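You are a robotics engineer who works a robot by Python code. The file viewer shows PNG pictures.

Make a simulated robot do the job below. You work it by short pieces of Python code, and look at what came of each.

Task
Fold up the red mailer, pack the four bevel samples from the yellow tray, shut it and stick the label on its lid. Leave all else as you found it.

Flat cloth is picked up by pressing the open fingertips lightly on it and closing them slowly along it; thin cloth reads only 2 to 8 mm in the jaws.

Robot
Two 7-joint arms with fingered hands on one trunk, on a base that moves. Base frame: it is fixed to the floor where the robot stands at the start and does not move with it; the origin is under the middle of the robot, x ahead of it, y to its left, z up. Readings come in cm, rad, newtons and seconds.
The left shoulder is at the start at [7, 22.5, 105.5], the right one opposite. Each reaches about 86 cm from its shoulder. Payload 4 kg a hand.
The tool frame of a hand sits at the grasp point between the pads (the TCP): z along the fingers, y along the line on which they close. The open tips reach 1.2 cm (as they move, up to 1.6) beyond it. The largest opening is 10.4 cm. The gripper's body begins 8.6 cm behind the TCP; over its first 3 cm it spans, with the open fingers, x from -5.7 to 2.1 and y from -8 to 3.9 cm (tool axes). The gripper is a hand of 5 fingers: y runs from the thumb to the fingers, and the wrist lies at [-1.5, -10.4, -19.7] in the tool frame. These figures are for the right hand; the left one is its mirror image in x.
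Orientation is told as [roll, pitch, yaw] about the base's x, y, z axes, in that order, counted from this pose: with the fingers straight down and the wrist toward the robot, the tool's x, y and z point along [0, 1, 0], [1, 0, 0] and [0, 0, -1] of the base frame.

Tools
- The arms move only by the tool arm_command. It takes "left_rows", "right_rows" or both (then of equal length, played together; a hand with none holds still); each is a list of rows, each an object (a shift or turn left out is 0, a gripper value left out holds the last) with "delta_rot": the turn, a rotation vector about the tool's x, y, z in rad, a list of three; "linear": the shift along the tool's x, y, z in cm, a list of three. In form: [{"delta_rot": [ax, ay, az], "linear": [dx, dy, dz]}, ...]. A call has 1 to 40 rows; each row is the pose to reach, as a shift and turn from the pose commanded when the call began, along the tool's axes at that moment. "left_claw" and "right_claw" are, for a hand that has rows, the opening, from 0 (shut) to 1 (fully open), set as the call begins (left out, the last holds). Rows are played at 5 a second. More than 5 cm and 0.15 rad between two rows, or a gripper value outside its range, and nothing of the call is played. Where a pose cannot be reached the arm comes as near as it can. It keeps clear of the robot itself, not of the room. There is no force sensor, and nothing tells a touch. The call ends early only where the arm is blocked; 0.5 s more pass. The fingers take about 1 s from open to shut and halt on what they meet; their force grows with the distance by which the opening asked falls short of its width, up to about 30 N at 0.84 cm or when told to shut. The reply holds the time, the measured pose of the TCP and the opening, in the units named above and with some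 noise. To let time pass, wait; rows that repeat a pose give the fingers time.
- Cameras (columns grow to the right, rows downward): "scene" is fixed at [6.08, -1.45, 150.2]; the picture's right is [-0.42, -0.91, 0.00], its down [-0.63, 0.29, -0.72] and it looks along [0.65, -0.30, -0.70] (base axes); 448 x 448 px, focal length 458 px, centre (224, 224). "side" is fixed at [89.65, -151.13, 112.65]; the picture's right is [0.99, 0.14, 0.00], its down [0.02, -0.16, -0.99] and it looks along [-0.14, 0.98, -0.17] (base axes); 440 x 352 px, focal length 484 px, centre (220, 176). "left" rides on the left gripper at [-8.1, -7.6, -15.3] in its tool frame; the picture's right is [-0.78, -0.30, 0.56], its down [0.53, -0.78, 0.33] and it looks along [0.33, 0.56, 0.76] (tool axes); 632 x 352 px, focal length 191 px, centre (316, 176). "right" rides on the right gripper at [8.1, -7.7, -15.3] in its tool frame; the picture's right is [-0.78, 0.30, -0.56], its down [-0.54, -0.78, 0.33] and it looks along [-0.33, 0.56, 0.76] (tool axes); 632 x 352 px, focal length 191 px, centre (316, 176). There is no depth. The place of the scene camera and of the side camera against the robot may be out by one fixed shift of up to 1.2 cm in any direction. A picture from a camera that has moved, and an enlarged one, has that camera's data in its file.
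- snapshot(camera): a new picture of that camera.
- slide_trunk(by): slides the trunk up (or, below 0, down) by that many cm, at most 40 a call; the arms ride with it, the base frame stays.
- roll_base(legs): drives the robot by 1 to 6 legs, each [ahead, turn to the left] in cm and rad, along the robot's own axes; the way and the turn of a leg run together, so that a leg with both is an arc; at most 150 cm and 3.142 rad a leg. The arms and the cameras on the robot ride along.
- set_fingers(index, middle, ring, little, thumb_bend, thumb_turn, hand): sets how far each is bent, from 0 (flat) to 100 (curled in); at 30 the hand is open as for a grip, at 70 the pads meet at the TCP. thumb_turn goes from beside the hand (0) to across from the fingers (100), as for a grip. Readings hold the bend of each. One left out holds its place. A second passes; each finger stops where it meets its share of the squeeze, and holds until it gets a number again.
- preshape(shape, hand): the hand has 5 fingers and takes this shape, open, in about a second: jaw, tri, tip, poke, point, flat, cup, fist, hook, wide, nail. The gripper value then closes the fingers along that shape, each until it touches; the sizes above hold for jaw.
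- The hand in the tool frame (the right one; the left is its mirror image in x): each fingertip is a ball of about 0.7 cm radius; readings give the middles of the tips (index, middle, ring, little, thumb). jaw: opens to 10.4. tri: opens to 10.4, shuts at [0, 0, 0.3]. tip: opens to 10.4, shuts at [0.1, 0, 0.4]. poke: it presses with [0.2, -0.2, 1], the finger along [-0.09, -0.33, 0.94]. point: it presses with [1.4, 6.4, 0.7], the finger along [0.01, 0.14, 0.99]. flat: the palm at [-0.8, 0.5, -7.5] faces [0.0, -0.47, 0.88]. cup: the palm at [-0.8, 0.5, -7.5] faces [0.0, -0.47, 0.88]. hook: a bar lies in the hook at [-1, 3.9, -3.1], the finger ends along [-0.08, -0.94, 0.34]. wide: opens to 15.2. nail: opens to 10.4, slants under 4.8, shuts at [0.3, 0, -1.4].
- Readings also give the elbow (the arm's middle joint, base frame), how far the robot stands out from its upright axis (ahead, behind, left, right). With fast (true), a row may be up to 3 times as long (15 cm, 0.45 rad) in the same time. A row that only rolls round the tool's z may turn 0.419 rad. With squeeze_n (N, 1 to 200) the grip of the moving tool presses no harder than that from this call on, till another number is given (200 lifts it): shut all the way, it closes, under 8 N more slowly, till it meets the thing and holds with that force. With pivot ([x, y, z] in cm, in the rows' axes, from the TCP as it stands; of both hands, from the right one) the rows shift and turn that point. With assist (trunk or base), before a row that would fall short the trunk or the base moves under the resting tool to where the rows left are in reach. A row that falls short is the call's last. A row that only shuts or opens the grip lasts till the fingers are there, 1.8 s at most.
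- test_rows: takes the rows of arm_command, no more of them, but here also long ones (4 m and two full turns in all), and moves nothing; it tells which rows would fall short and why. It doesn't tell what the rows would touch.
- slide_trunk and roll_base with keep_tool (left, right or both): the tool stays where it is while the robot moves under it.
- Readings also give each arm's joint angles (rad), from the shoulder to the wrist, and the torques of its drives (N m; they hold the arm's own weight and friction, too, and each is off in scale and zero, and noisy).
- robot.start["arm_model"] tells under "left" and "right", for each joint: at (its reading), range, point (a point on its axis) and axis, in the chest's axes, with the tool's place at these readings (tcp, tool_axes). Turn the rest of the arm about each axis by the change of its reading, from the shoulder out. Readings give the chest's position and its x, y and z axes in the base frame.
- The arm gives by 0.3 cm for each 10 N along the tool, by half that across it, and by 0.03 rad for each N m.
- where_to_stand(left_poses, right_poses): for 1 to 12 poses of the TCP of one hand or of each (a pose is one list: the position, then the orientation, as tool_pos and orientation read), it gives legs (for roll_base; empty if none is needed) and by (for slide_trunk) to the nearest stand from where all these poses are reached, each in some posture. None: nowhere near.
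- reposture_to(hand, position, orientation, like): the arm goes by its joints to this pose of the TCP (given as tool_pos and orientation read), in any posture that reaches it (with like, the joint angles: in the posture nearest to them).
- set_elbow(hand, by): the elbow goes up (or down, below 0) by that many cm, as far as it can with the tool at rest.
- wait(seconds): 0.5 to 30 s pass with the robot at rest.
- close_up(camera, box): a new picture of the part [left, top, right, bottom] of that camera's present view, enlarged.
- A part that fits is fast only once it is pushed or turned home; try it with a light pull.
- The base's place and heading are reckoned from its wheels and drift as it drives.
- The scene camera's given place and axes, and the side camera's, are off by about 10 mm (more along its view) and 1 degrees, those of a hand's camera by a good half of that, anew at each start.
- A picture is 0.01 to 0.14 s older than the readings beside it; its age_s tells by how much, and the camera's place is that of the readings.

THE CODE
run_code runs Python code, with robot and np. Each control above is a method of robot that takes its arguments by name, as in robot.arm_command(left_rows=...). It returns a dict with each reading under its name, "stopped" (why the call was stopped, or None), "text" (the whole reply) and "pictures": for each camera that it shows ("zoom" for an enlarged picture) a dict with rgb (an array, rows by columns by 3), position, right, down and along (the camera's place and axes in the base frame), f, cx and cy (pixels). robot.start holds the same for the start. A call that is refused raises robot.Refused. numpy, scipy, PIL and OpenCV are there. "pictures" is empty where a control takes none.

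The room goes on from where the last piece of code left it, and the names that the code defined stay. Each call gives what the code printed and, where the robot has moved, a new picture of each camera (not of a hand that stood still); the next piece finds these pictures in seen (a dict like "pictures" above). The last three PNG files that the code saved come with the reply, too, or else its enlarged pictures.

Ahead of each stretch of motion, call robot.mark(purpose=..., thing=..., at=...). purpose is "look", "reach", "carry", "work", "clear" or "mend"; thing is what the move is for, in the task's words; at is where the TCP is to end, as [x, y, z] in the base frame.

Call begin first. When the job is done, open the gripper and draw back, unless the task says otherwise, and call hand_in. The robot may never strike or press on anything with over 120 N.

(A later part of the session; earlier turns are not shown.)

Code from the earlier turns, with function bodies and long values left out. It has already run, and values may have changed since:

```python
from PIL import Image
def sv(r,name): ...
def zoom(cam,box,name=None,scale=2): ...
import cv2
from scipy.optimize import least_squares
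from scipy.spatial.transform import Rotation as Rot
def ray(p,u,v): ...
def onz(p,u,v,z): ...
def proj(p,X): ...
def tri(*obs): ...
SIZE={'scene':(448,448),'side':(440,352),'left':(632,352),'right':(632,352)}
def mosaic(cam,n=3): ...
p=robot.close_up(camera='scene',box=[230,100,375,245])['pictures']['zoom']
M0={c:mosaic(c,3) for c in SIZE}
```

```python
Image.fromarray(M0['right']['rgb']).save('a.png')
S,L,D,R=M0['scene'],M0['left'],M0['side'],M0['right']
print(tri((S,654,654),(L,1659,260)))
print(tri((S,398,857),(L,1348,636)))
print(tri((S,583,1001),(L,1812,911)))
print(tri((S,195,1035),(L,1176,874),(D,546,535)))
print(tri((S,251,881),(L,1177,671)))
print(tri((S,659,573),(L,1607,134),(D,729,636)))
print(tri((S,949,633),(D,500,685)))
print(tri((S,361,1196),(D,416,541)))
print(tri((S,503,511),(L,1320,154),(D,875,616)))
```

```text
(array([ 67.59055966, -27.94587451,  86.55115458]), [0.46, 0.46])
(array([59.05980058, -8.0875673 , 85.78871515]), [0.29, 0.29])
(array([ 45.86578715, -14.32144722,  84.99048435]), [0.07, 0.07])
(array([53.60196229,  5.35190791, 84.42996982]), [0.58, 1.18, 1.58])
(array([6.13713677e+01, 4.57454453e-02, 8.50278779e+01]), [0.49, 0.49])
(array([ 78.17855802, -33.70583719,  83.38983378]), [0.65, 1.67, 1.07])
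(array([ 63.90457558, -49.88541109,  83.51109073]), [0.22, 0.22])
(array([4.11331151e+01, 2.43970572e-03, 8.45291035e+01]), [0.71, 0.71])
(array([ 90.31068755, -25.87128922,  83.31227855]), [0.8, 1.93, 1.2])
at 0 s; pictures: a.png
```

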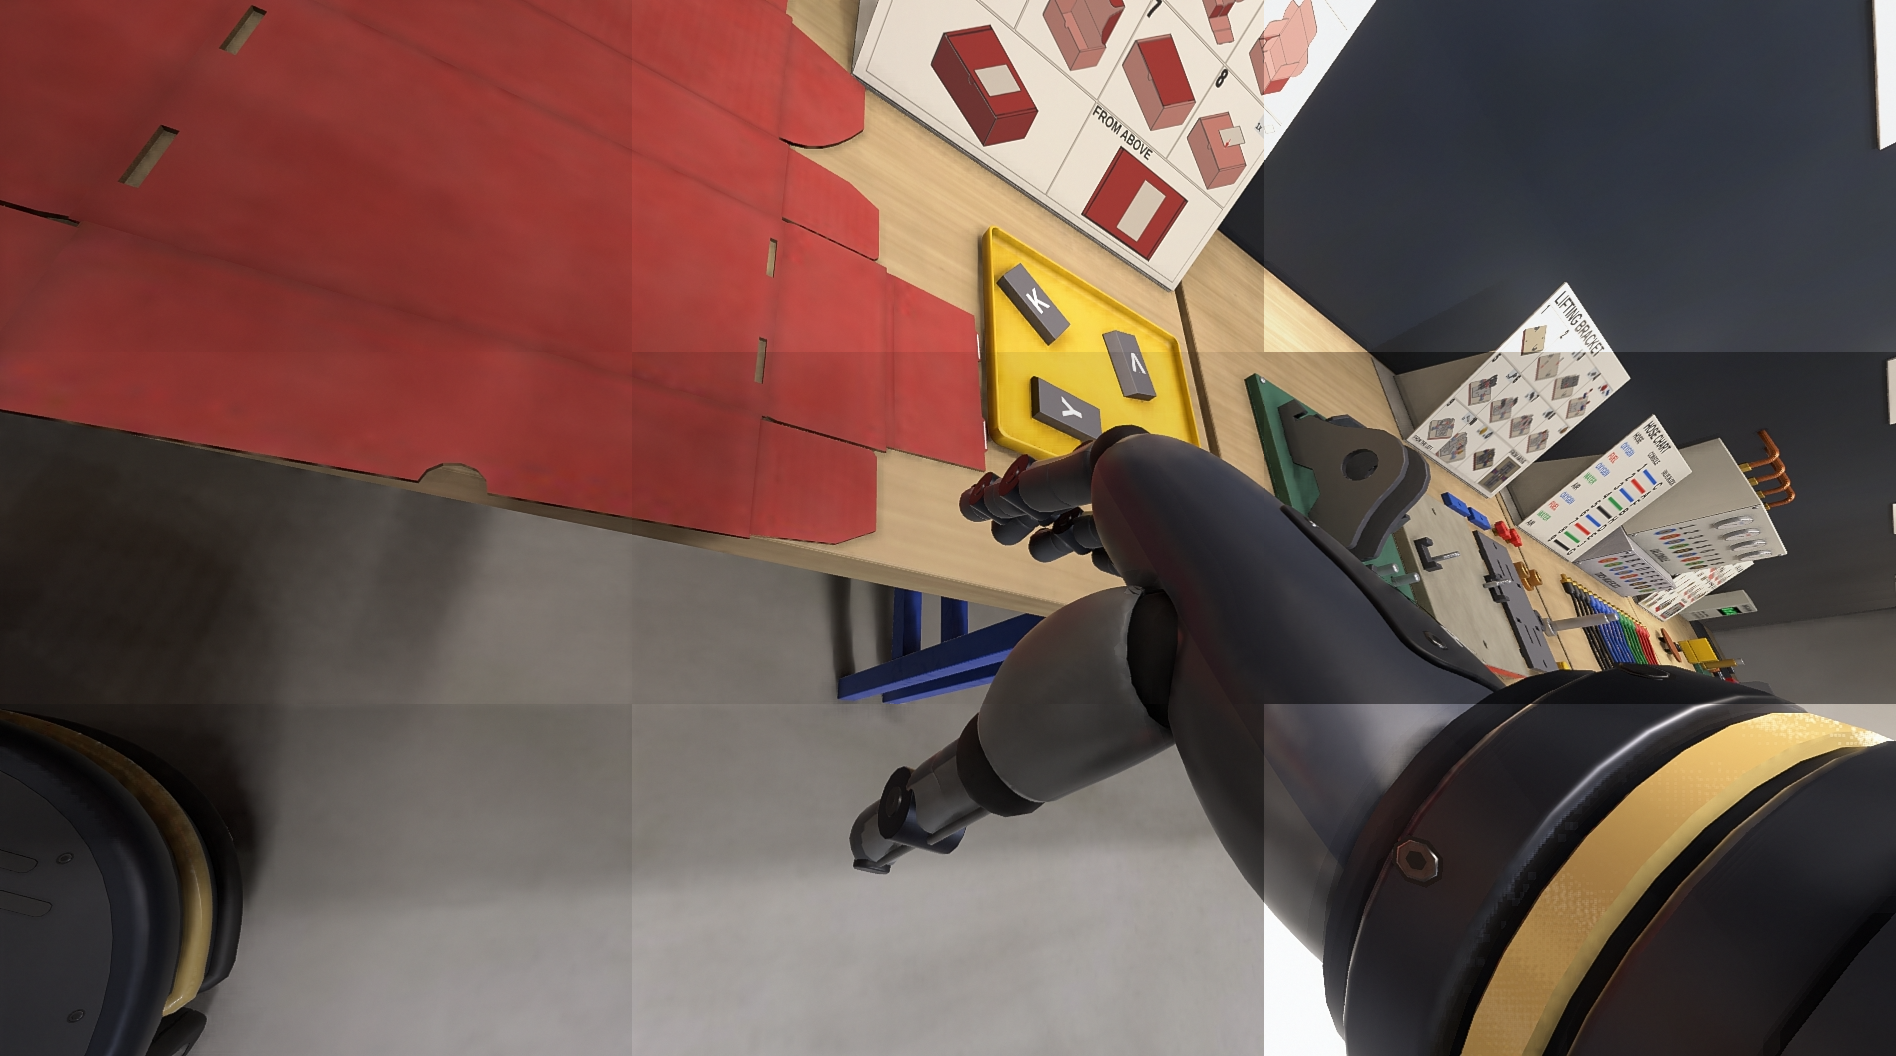

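```python
R0=np.array([[0,1,0],[1,0,0],[0,0,-1.]]).T
def Rm(o): return Rot.from_euler('xyz',o).as_matrix()@R0
def Ro(R): return Rot.from_matrix(R@R0.T).as_euler('xyz')
st=robot.start
def tips(st,h): return np.array(st[h+'_tool_pos'])+np.array(st[h+'_fingertips'])@Rm(st[h+'_orientation']).T
plane={
'br':dict(S=(654,654),L=(1659,260),R=(783,219)),
'bl':dict(S=(398,857),L=(1348,636)),
'fl':dict(S=(583,1001),L=(1812,911),R=(78,223)),
'fr':dict(S=(832,761),R=(763,418),D=(460,631)),
'lib':dict(S=(195,1035),L=(1176,874),D=(546,535)),
'ebl':dict(S=(251,881),L=(1177,671)),
'ebr':dict(S=(659,573),L=(1607,134),D=(729,636),R=(879,210)),
'rif':dict(S=(949,633),D=(500,685),R=(984,470)),
'lif':dict(S=(361,1195),D=(416,541)),
'slf':dict(S=(542,956),L=(1674,814),R=(149,156)),
'slb':dict(S=(446,884),L=(1438,677),R=(243,30)),
'srb':dict(S=(689,681),L=(1768,284),R=(771,258),D=(596,620)),
'srf':dict(S=(781,736),R=(761,360),D=(513,626)),
'rib':dict(S=(793,552),R=(975,315)),
'dr':dict(S=(565,535),L=(1421,147),R=(863,131)),
'll':dict(S=(197,684),L=(1060,449)),
'lr':dict(S=(432,534),L=(1238,214)),
'efr':dict(S=(960,741),R=(876,531),D=(398,658)),
}
free={
'cardL':dict(S=(503,511),L=(1320,154),D=(875,616)),
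'cardR':dict(S=(831,317),R=(1172,289),D=(1139,780)),
'cardTL':dict(S=(330,134),D=(1048,307)),
'bolt':dict(S=(1270,391),D=(542,933)),
'bolt2':dict(S=(988,277),D=(1145,871),R=(1262,380)),
'lab':dict(L=(854,938),D=(592,453)),
}
TL,TR=tips(st,'left'),tips(st,'right')
known=[(TL[4],dict(S=(129,741),D=(550,342),L=(1036,872))),(TR[4],dict(S=(1171,779),D=(194,494),R=(874,848))),(TR[0],dict(S=(1029,644),R=(979,503))),(TL[0],dict(L=(926,505)))]
C0=dict(S=S,L=L,R=R,D=D)
def adj(p,x):
    q=dict(p); r=Rot.from_rotvec(x[3:6]).as_matrix()
    q['position']=np.array(p['position'])+x[:3]
    for k in('right','down','along'): q[k]=r@np.array(p[k])
    return q
pk=list(plane);fk=list(free)
x0=np.concatenate([np.zeros(24),[85]]+[onz(S,*plane[k]['S'],85)[:2] for k in pk]+[tri(*[(C0[c],*uv) for c,uv in free[k].items()])[0] for k in fk])
def res(x):
    C={c:adj(C0[c],x[6*i:6*i+6]) for i,c in enumerate('SLRD')}; r=[]
    for i,c in enumerate('SLRD'):
        s=1 if c in 'SD' else 0.5
        r+=list(x[6*i:6*i+3]/(0.9*s))+list(x[6*i+3:6*i+6]/(0.012*s))
    for i,k in enumerate(pk):
        X=[*x[25+2*i:27+2*i],x[24]]
        for c,uv in plane[k].items(): r+=list((proj(C[c],X)-uv)/1.5)
    o=25+2*len(pk)
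    for i,k in enumerate(fk):
        for c,uv in free[k].items(): r+=list((proj(C[c],x[o+3*i:o+3*i+3])-uv)/2)
    for X,ob in known:
        for c,uv in ob.items(): r+=list((proj(C[c],X)-uv)/(3 if c in 'SD' else 6))
    return np.array(r)
so=least_squares(res,x0,loss='soft_l1'); x=so.x
print(np.round(x[:24].reshape(4,6),3),x[24]); print(np.round(res(x),1))
cov=np.linalg.inv(so.jac.T@so.jac); print('sd z',np.sqrt(cov[24,24]),np.sqrt(np.diag(cov))[25:27])
for i,k in enumerate(pk): print(k,np.round(x[25+2*i:27+2*i],2))
o=25+2*len(pk)
for i,k in enumerate(fk): print(k,np.round(x[o+3*i:o+3*i+3],2))
CAL={c:x[6*i:6*i+6] for i,c in enumerate(['scene','left','right','side'])}
```

```text
[[-0.459 -0.187 -0.52   0.007  0.003 -0.017]
 [ 0.826  0.287 -0.403 -0.011 -0.011 -0.002]
 [ 0.239 -0.022  0.349  0.005 -0.006  0.009]
 [-0.282  0.596  0.    -0.018 -0.005  0.007]] 81.9368851475999
[-0.5 -0.2 -0.6  0.5  0.2 -1.4  1.8  0.6 -0.9 -1.8 -1.8 -0.3  0.5 -0.
  0.8  0.8 -1.   1.4 -0.3  0.7  0.  -1.5 -0.4  0.6 -0.9  0.4  0.2 -0.2
  0.2  0.  -0.  -0.1  0.   0.1  0.2 -1.2  0.4 -0.7 -0.7 -0.2 -0.5 -0.1
  0.2  0.  -0.6  0.  -0.3 -0.2  0.1 -0.1 -1.2  0.2 -0.1 -0.7  0.1  0.5
 -0.1 -0.1  0.2 -0.   0.2 -0.6 -0.2  0.   0.1 -0.2  0.1 -1.4  0.   0.2
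  0.1  0.1  0.3  0.4  0.   1.5 -0.6  0.1  0.3  0.9  0.4  0.4 -0.3  0.
  0.1 -0.1  0.1  1.1 -0.   0.3  0.5  0.2  0.8  0.4 -0.6  0.1  0.6 -0.5
 -5.2  0.5  0.1 -0.6 -0.6  0.2  0.7  1.4 -0.1 -0.2  0.4 -1.6 -0.  -0.4
  0.1  0.3 -0.7 -0.1  0.5 -0.1  0.6 -0.1 -0.6  0.3  1.4  0.1  0.2  1.
 -0.1 -0.2  0.3 -0.4 -0.2 -1.9 -0.2 -0.1 -0.4  0.5  0.   0.1  0.1 -0.2
  0.2  0.1  0.1 -0.   0.1 -0.3 -0.1  0.1 -0.2 -0.2  0.1  0.2  0.5 -0.1
  0.5 -0.4 -0.3  0.3 -0.9 -0.  -0.1 -0.2 -0.2 -0.2  0.2 -1.1  0.1  0.5
 -0.3  0.4  0.   0.7]
sd z 0.17163282049279358 [0.19388128 0.13063147]
br [ 70.48 -30.72]
bl [60.86 -8.8 ]
fl [ 46.49 -15.22]
fr [ 56.09 -37.06]
lib [53.78  5.17]
ebl [63.06 -0.14]
ebr [ 78.45 -34.96]
rif [ 63.2  -51.07]
lif [40.82 -0.58]
slf [ 50.06 -14.12]
slb [ 57.51 -10.83]
srb [ 66.79 -31.82]
srf [ 59.52 -35.09]
rib [ 76.27 -45.42]
dr [ 85.55 -30.24]
ll [81.74 -0.71]
lr [ 90.57 -20.81]
efr [ 53.88 -45.79]
cardL [ 90.39 -26.84  82.09]
cardR [105.69 -65.9   82.27]
cardTL [104.25 -21.31 108.47]
bolt [ 75.78 -92.47  83.38]
bolt2 [103.16 -82.03  83.51]
lab [56.22 21.64 89.11]
at 0 s; pictures: none, as the robot has not moved
```

```python
ZT=81.9
def cal(p,cam,st=None):
    if cam in('scene','side'): return adj(p,CAL[cam])
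    # hand cam: correction fixed in the camera's own frame
    p0=M0[cam]; A0=np.array([p0['right'],p0['down'],p0['along']]).T; A=np.array([p['right'],p['down'],p['along']]).T
    T=A@A0.T
    return adj(p,np.concatenate([T@CAL[cam][:3],T@CAL[cam][3:]]))
MC={c:cal(M0[c],c) for c in M0}
P={k:x[25+2*i:27+2*i] for i,k in enumerate(pk)}
O=np.mean([P[k] for k in('br','bl','fl','fr')],0)
d=(P['bl']+P['br']-P['fl']-P['fr']); d2=(P['bl']+P['fl']-P['br']-P['fr'])
th=(np.arctan2(d[1],d[0])+np.arctan2(d2[1],d2[0])-np.pi/2)/2
print(O,np.degrees(th),np.degrees(np.arctan2(d[1],d[0])))
def frame(O,th,z=ZT):
    T=np.eye(4);T[:3,:3]=Rot.from_euler('z',th).as_matrix();T[:3,3]=[O[0],O[1],z];return T
B0=frame(O,th)
def W(T,p): return np.asarray(p,float)@T[:3,:3].T+T[:3,3]
def Wi(T,p): return (np.asarray(p,float)-T[:3,3])@T[:3,:3]
def topview(p,T,xr,yr,z=0,s=14,grid=5):
    xs=np.arange(xr[1],xr[0],-1/s); ys=np.arange(yr[1],yr[0],-1/s)
    X,Y=np.meshgrid(xs,ys,indexing='ij'); Q=W(T,np.stack([X,Y,np.full_like(X,z)],-1))
    uv=proj(p,Q).astype(np.float32)-0.5
    im=cv2.remap(p['rgb'],uv[...,0],uv[...,1],cv2.INTER_LINEAR)
    im[((Q-p['position'])@p['along'])<0]=0
    ov=im.copy()
    for g in np.arange(np.ceil(xr[0]/grid)*grid,xr[1],grid):
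        r=int((xr[1]-g)*s); cv2.line(ov,(0,r),(im.shape[1],r),(0,255,255),1); cv2.putText(im,'%g'%g,(2,r-2),0,0.45,(255,255,255),1);cv2.putText(ov,'%g'%g,(2,r-2),0,0.45,(255,255,255),1)
    for g in np.arange(np.ceil(yr[0]/grid)*grid,yr[1],grid):
        c=int((yr[1]-g)*s); cv2.line(ov,(c,0),(c,im.shape[0]),(0,255,255),1); cv2.putText(im,'%g'%g,(c+2,12),0,0.45,(255,255,255),1);cv2.putText(ov,'%g'%g,(c+2,12),0,0.45,(255,255,255),1)
    return cv2.addWeighted(im,0.75,ov,0.25,0)
Image.fromarray(topview(MC['scene'],B0,(-22,55),(-60,45),s=14)).save('a.png')
Image.fromarray(topview(MC['left'],B0,(-22,55),(-45,60),s=14)).save('b.png')
for k in P: print(k,np.round(Wi(B0,[*P[k],ZT])[:2],2))
```

```text
[ 58.47879396 -22.95016149] 23.820651660172658 23.925453075329184
br [  7.84 -11.95]
bl [ 7.89 11.98]
fl [-7.85 11.92]
fr [ -7.88 -11.94]
lib [ 7.06 27.62]
ebl [13.41 19.01]
ebr [ 13.42 -19.05]
rif [ -7.04 -27.63]
lif [-7.12 27.6 ]
slf [-4.14 11.48]
slb [ 4.01 11.47]
srb [  4.02 -11.47]
srf [ -3.95 -11.53]
rib [  7.2  -27.74]
dr [ 21.82 -17.6 ]
ll [30.26 10.95]
lr [ 30.23 -11.  ]
efr [-13.43 -19.04]
at 0 s; pictures: a.png, b.png
```

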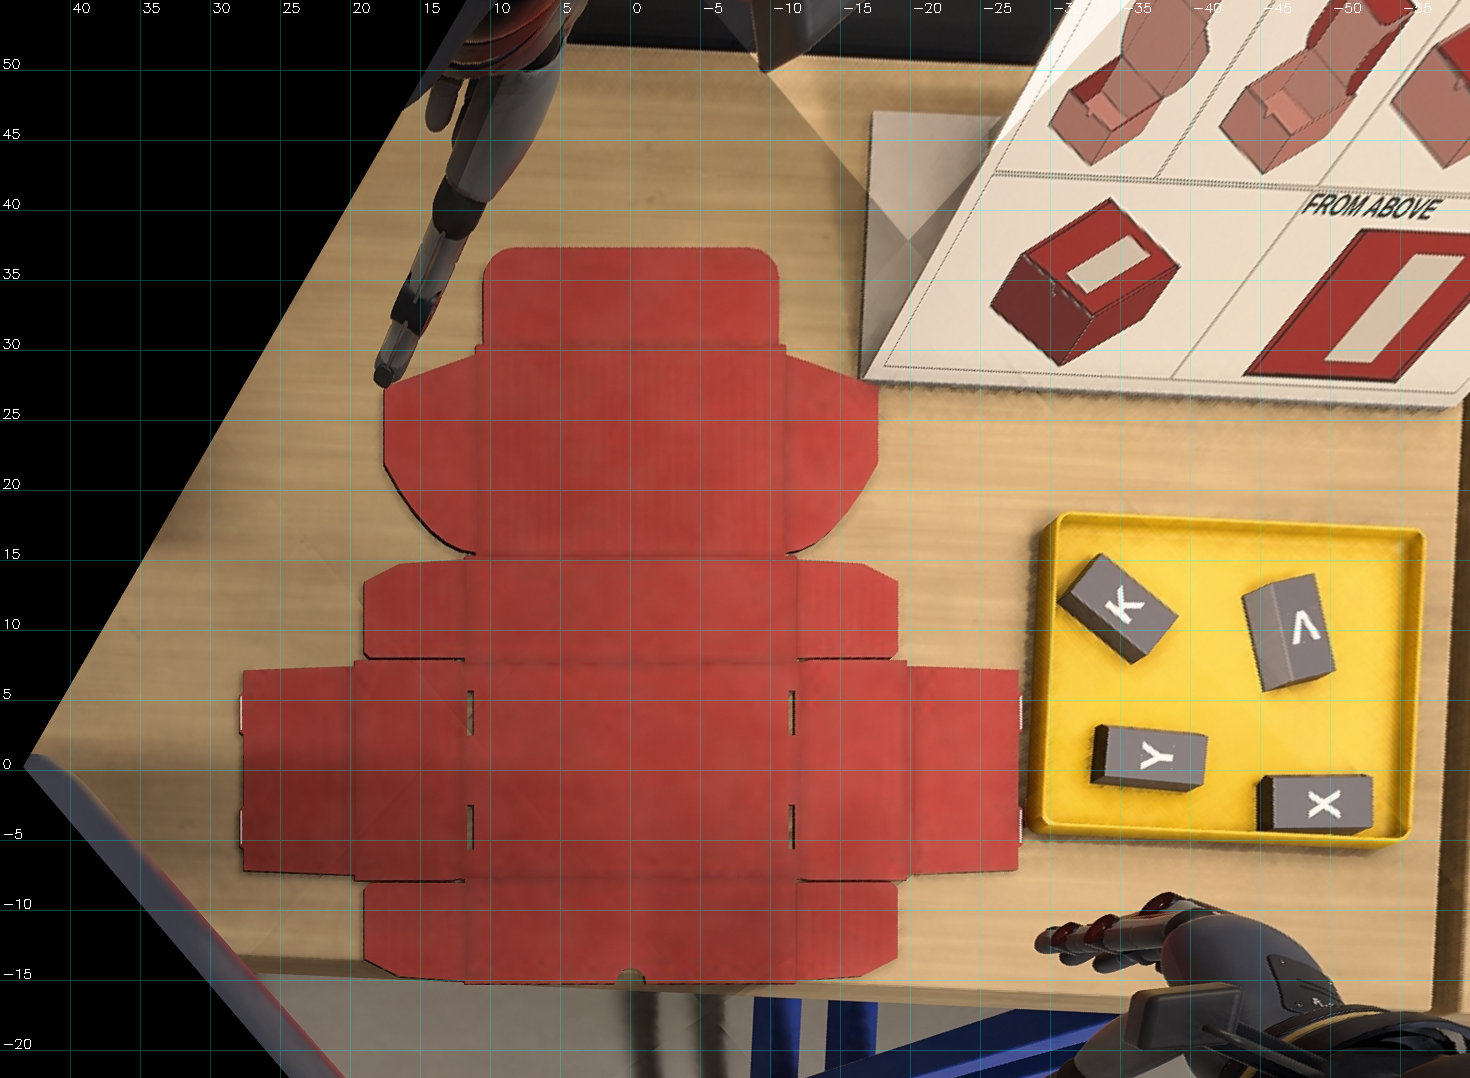

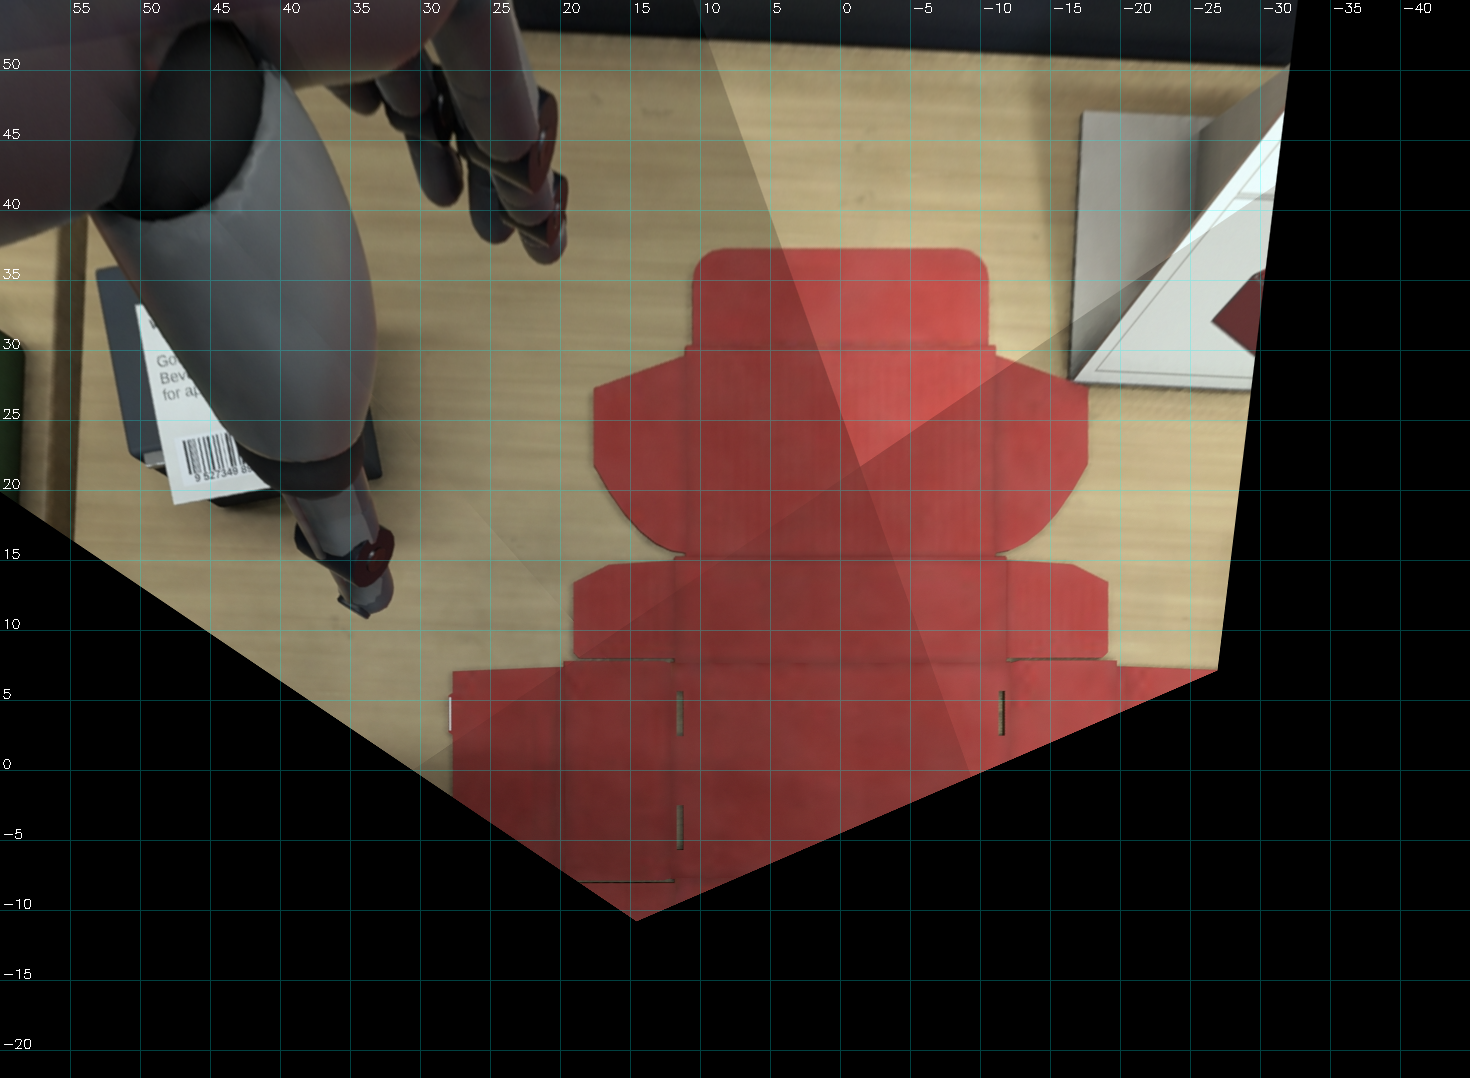

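```python
hz1=cal(zoom('side',[150,30,250,125],'a.png',2.4),'side')
hz2=cal(zoom('side',[15,55,135,180],'b.png',2.4),'side')
hz3=cal(zoom('right',[265,130,425,300],'c.png',2.4),'right')
print(hz1['rgb'].shape,hz2['rgb'].shape,hz3['rgb'].shape)
print(robot.start['text'][:200])
```

```text
(352, 440, 3) (352, 440, 3) (352, 632, 3)
time_s: 0.0
left_tool_pos: [61.05, 2.48, 103.69]
left_orientation: [0.0, 0.0, 0.002]
left_opening: 10.35
left_shape: jaw
left_bend: [30.0, 30.0, 30.0, 30.0, 30.0, 97.0]
left_fingertips: [[-0.64, 5.77,
at 0 s; pictures: a.png, b.png, c.png
```

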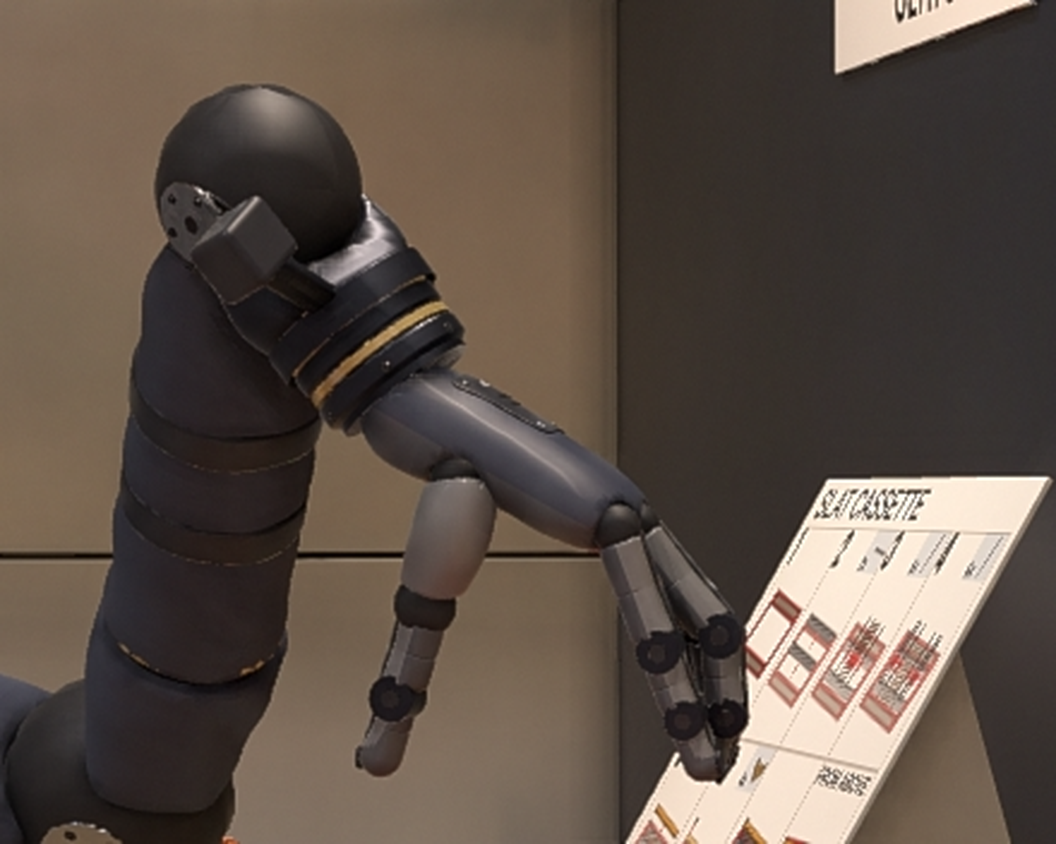

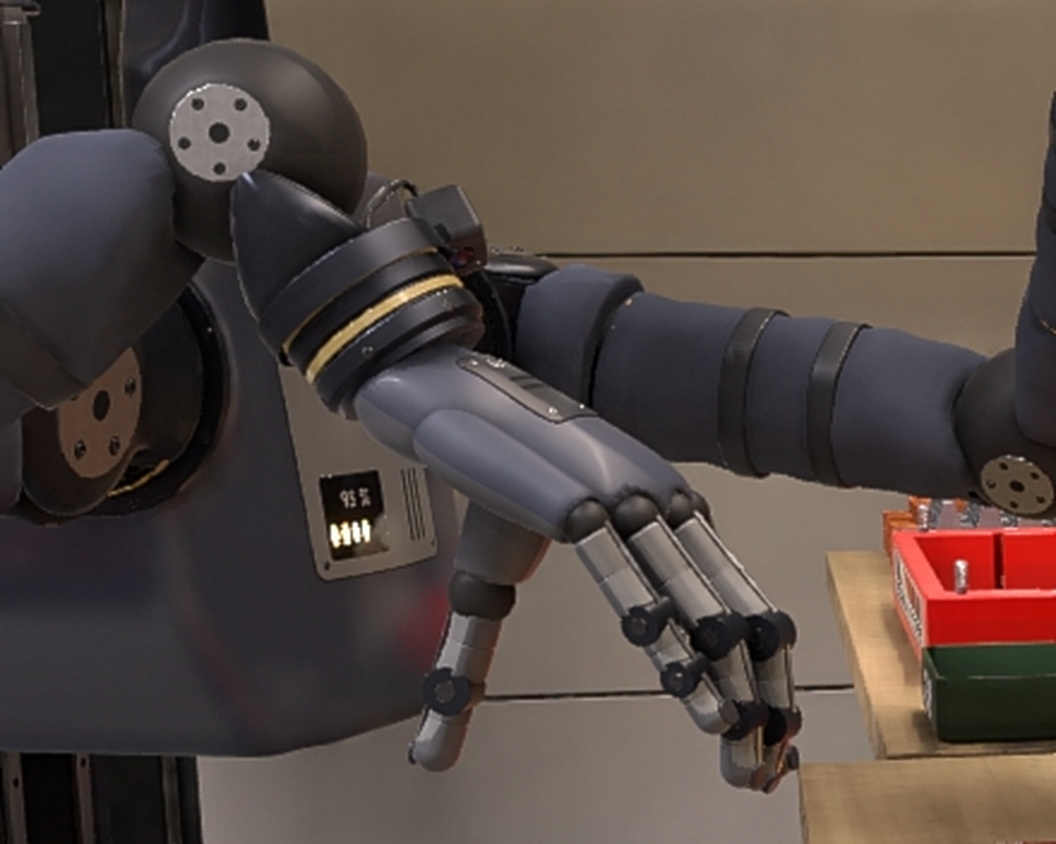

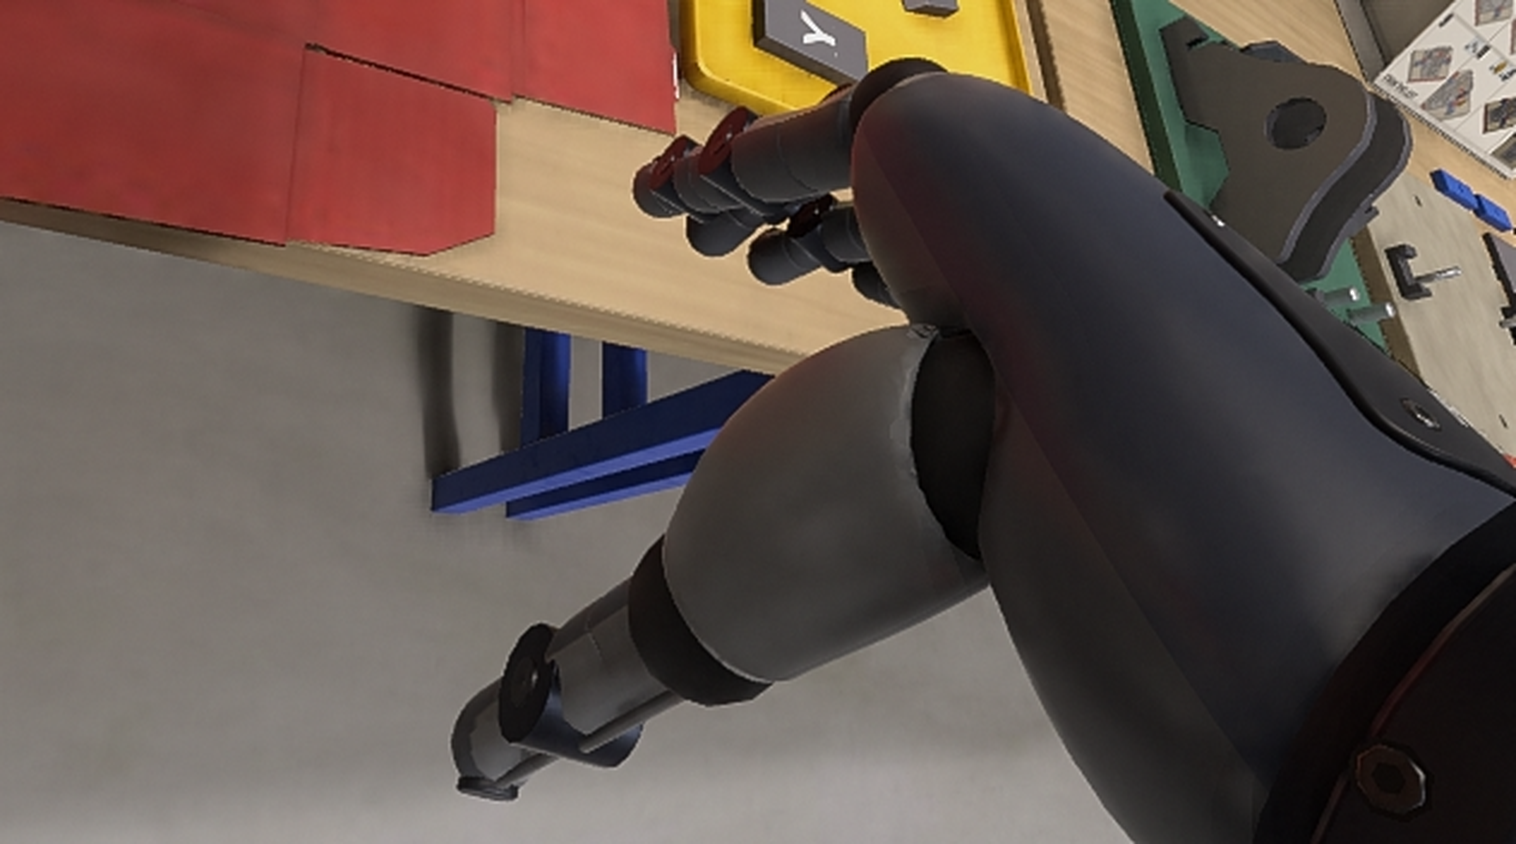

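```python
def Tof(st,h):
    T=np.eye(4);T[:3,:3]=Rm(st[h+'_orientation']);T[:3,3]=st[h+'_tool_pos'];return T
def onplane(p,u,v,T,ax,val):
    o,d=ray(p,u,v); o=Wi(T,o); d=d@T[:3,:3]; return o+d*(val-o[ax])/d[ax]
TLs,TRs=Tof(st,'left'),Tof(st,'right')
for n,uv,xx in [('iMCP',(620,521),-1.3),('iPIP',(657,652),-1.7),('iDIP',(683,720),-1.5),('itip',(701,762),-0.6),('mMCP',(645,515),0.9),('mPIP',(719,635),0.2),('mDIP',(726,717),0.3),('tCMC',(455,475),-0.8),('tMCP',(425,607),-0.4),('tIP',(394,697),-0.9),('ttip',(383,757),0),('tnail',(359,760),0),('tnail0',(359,750),0),('tnail1',(359,770),0),('wrist',(258,187),1.5),('cuffA',(345,425),1.5),('cuffB',(465,335),1.5),('cuffC',(275,365),1.5),('cuffD',(425,255),1.5),('cam',(245,250),-8.1),('palmA',(370,440),0),('palmB',(450,372),0),('palmC',(600,455),0),('palmD',(540,535),0)]:
    print(n,np.round(onplane(hz1,uv[0]/2.4,uv[1]/2.4,TLs,0,xx),2))
for n,uv,xx in [('lMCP',(586,521),-4.8),('lPIP',(645,622),-5.4),('lDIP',(682,677),-5.2),('ltip',(713,712),-4.3),('rMCP',(636,512),-3),('rPIP',(718,635),-3.8),('rDIP',(748,720),-3.6),('rtip',(742,767),-2.8),('mMCP',(683,508),-1),('mPIP',(771,635),-2),('mDIP',(783,722),-1.9),('tMCP',(483,595),0.3),('tIP',(447,692),-0.8),('ttip',(436,748),0),('tnail',(411,755),0)]:
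    print(n,np.round(onplane(hz2,uv[0]/2.4,uv[1]/2.4,TRs,0,xx),2))
hz4=cal(zoom('right',[275,245,335,300],'a.png',2),'right')
hz5=cal(zoom('scene',[330,165,400,235],'b.png',2),'scene')
hz6=cal(zoom('scene',[0,185,70,255],'c.png',2),'scene')
```

```text
iMCP [-1.3   3.25 -7.95]
iPIP [-1.7   4.63 -3.42]
iDIP [-1.5   5.53 -1.04]
itip [-0.6   6.05  0.49]
mMCP [ 0.9   3.79 -8.15]
mPIP [ 0.2   6.57 -3.96]
mDIP [ 0.3   6.82 -1.07]
tCMC [-0.8  -2.75 -9.53]
tMCP [-0.4  -3.97 -4.9 ]
tIP [-0.9  -5.02 -1.72]
ttip [ 0.   -5.65  0.47]
tnail [ 0.   -6.54  0.59]
tnail0 [ 0.   -6.53  0.23]
tnail1 [ 0.   -6.54  0.95]
wrist [  1.5  -10.31 -19.64]
cuffA [  1.5   -7.24 -11.3 ]
cuffB [  1.5   -2.81 -14.46]
cuffC [  1.5   -9.79 -13.42]
cuffD [  1.5   -4.24 -17.25]
cam [ -8.1   -8.41 -16.93]
palmA [  0.    -5.99 -10.76]
palmB [  0.    -3.07 -13.12]
palmC [  0.     2.32 -10.24]
palmD [ 0.    0.15 -7.44]
lMCP [-4.8   2.01 -7.89]
lPIP [-5.4   4.1  -4.75]
lDIP [-5.2   5.18 -2.97]
ltip [-4.3   5.81 -1.71]
rMCP [-3.    2.96 -8.03]
rPIP [-3.8   5.89 -4.16]
rDIP [-3.6   6.72 -1.36]
rtip [-2.8   6.14  0.35]
mMCP [-1.    3.76 -7.99]
mPIP [-2.    7.01 -3.95]
mDIP [-1.9   7.27 -1.04]
tMCP [ 0.3  -4.04 -4.79]
tIP [-0.8  -5.   -1.59]
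ttip [ 0.   -5.91  0.49]
tnail [ 0.   -6.84  0.76]
at 0 s; pictures: a.png, b.png, c.png
```

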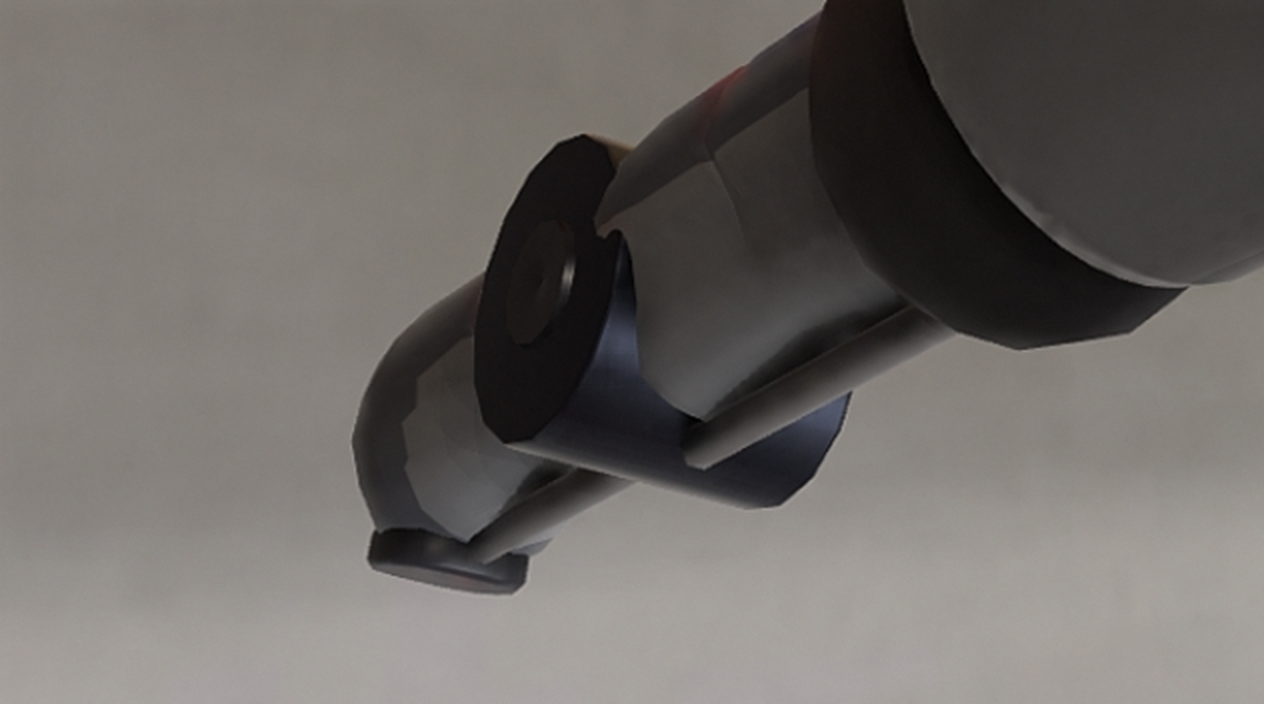

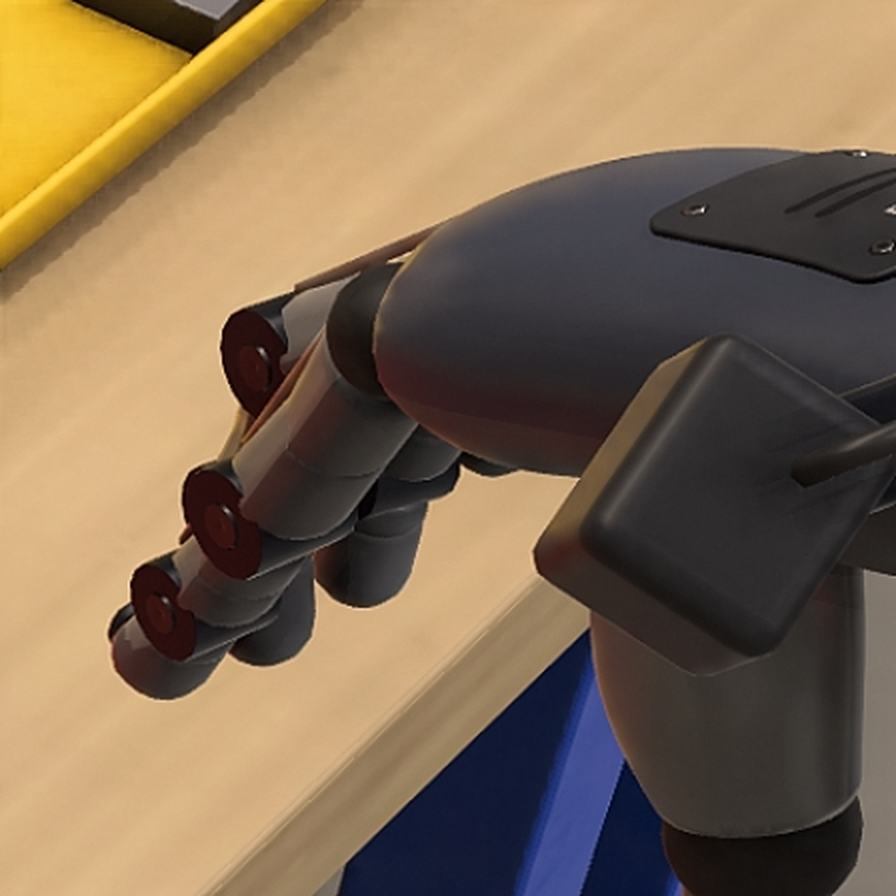

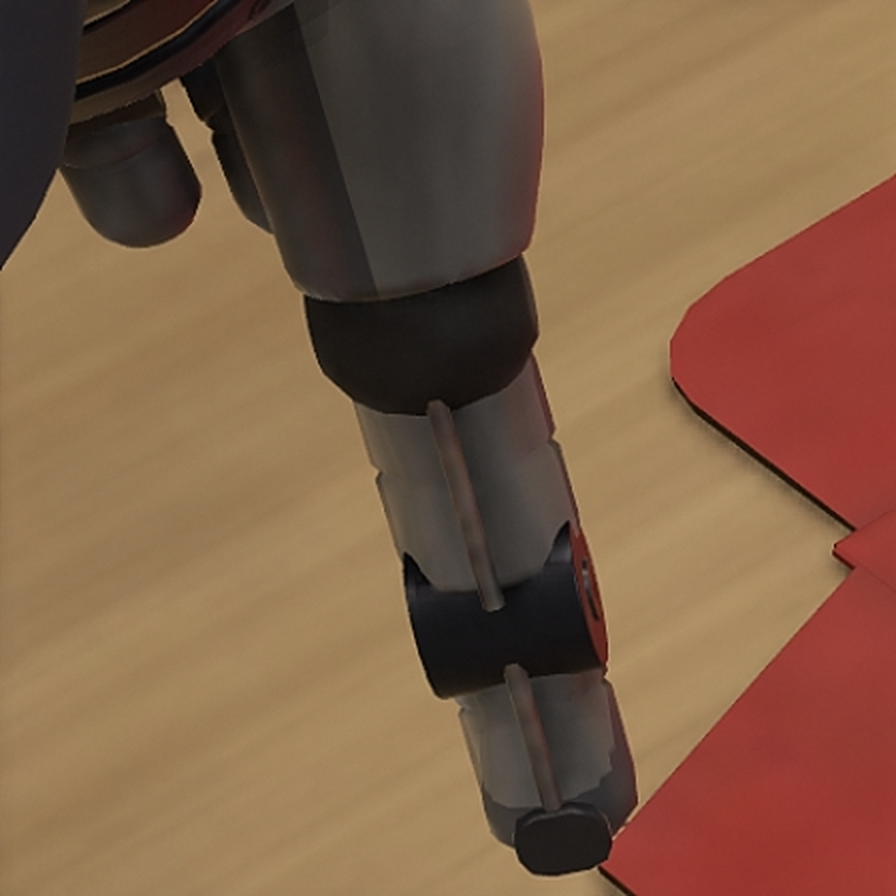

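```python
lib = r'''
import numpy as np, cv2
from scipy.spatial.transform import Rotation as Rot, Slerp
def rot(ax,a):
    T=np.eye(4); v=np.array({'x':[1,0,0],'y':[0,1,0],'z':[0,0,1]}[ax] if isinstance(ax,str) else ax,float); T[:3,:3]=Rot.from_rotvec(v/np.linalg.norm(v)*np.radians(a)).as_matrix(); return T
def tr(x,y=None,z=None):
    T=np.eye(4); T[:3,3]=x if y is None else [x,y,z]; return T
def about(p,ax,a): return tr(np.array(p,float))@rot(ax,a)@tr(-np.array(p,float))
inv=np.linalg.inv
AM=robot.start['arm_model']
def fk(h,q,jac=False):
    m=AM[h]; T=np.eye(4); pts=[];axs=[]
    for i in range(7):
        p=np.array(m['point'][i]);a=np.array(m['axis'][i]);a=a/np.linalg.norm(a)
        pts.append(T[:3,:3]@p+T[:3,3]);axs.append(T[:3,:3]@a)
        th=q[i]-m['at'][i];K=np.array([[0,-a[2],a[1]],[a[2],0,-a[0]],[-a[1],a[0],0]]);R=np.eye(3)+np.sin(th)*K+(1-np.cos(th))*K@K
        A=np.eye(4);A[:3,:3]=R;A[:3,3]=p-R@p;T=T@A
    E=np.eye(4);E[:3,:3]=np.array(m['tool_axes']).T;E[:3,3]=m['tcp'];E=T@E
    pts=np.array(pts);axs=np.array(axs)
    if jac: return E,pts,np.vstack([np.cross(axs,E[:3,3]-pts).T,axs.T])
    return E,pts
def ik(h,Tc,q0,qp=None,n=60,g=0.05):
    q=np.array(q0,float);rg=np.array(AM[h]['range'])
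    for it in range(n):
        E,pts,J=fk(h,q,True)
        e=np.concatenate([Tc[:3,3]-E[:3,3],20*Rot.from_matrix(Tc[:3,:3]@E[:3,:3].T).as_rotvec()]);J=J.copy();J[3:]*=20
        Ji=J.T@np.linalg.inv(J@J.T+0.5*np.eye(6));dq=Ji@e
        if qp is not None and it<n-10: dq+=(np.eye(7)-Ji@J)@(g*(np.array(qp)-q))
        m=np.abs(dq).max()
        if m>0.3:dq*=0.3/m
        q=np.clip(q+dq,rg[:,0],rg[:,1])
        if qp is None and m<1e-4:break
    return q,float(np.linalg.norm(e)),pts
'''
exec(lib)
# table edge, dispenser, tray
for uv in [(440,1278),(1250,497),(700,1055)]: print('edge',np.round(Wi(B0,onz(MC['scene'],*uv,ZT-0.17)),2))
print('edge side',[np.round(Wi(B0,onz(MC['side'],*uv,ZT-0.17)),1) for uv in [(358,505),(406,871)]])
zd=cal(zoom('side',[180,120,280,200]),'side')
for n,uv in [('d near-front',(330,477)),('d near-back',(562,458)),('d far-front',(206,433))]:
    print(n,np.round(Wi(B0,onz(zd,uv[0]/2,uv[1]/2,ZT-0.17)),1))
for n,uv in [('lab far-front',(152,269)),('lab near-front',(228,294)),('lab near-back',(483,275)),('lab far-back',(405,252))]:
    print(n,np.round(Wi(B0,onz(zd,uv[0]/2,uv[1]/2,89.1)),1))
print(np.round(Wi(B0,[56.22,21.64,89.11]),1))
for uv in [(190,420),(170,490),(90,500)]: print('chest',np.round(onplane(MC['side'],*uv,np.eye(4),1,-8),1))
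print(Wi(B0,[0,0,0]))
for h in('left','right'):
    E,pts=fk(h,st[h+'_joint angles']);print(np.round(E[:3,3],2),np.linalg.norm(pts[3]-pts[1]),np.linalg.norm(pts[5]-pts[3]))
Image.fromarray(topview(MC['right'],B0,(-30,20),(-45,25),s=18,z=-0.17)).save('a.png')
Image.fromarray(topview(MC['scene'],B0,(-22,0),(-45,35),s=18,z=-0.17)).save('b.png')
zoom('side',[205,178,255,218],'c.png')
```

```text
edge [-13.17  27.77  -0.17]
edge [-16.73 -57.44  -0.17]
edge [-15.06  10.23  -0.17]
edge side [array([-11.5,  54.5,  -0.2]), array([-17. , -58.7,  -0.2])]
d near-front [21.1 33.2 -0.2]
d near-back [31.5 34.9 -0.2]
d far-front [18.7 44.6 -0.2]
lab far-front [16.  42.7  7.2]
lab near-front [17.3 34.6  7.2]
lab near-back [28.8 37.5  7.2]
lab far-back [27.8 45.4  7.2]
[15.9 41.7  7.2]
chest [19.1 -8.  95.7]
chest [16.4 -8.  88.2]
chest [ 7.2 -8.  86.9]
[-44.22823067  44.61325888 -81.9       ]
[60.96  2.61 -1.82] 33.061731606532994 31.059403199429536
[ 43.59 -46.13 -10.82] 33.061436479792775 31.05889576066064
at 0 s; pictures: a.png, b.png, c.png
```

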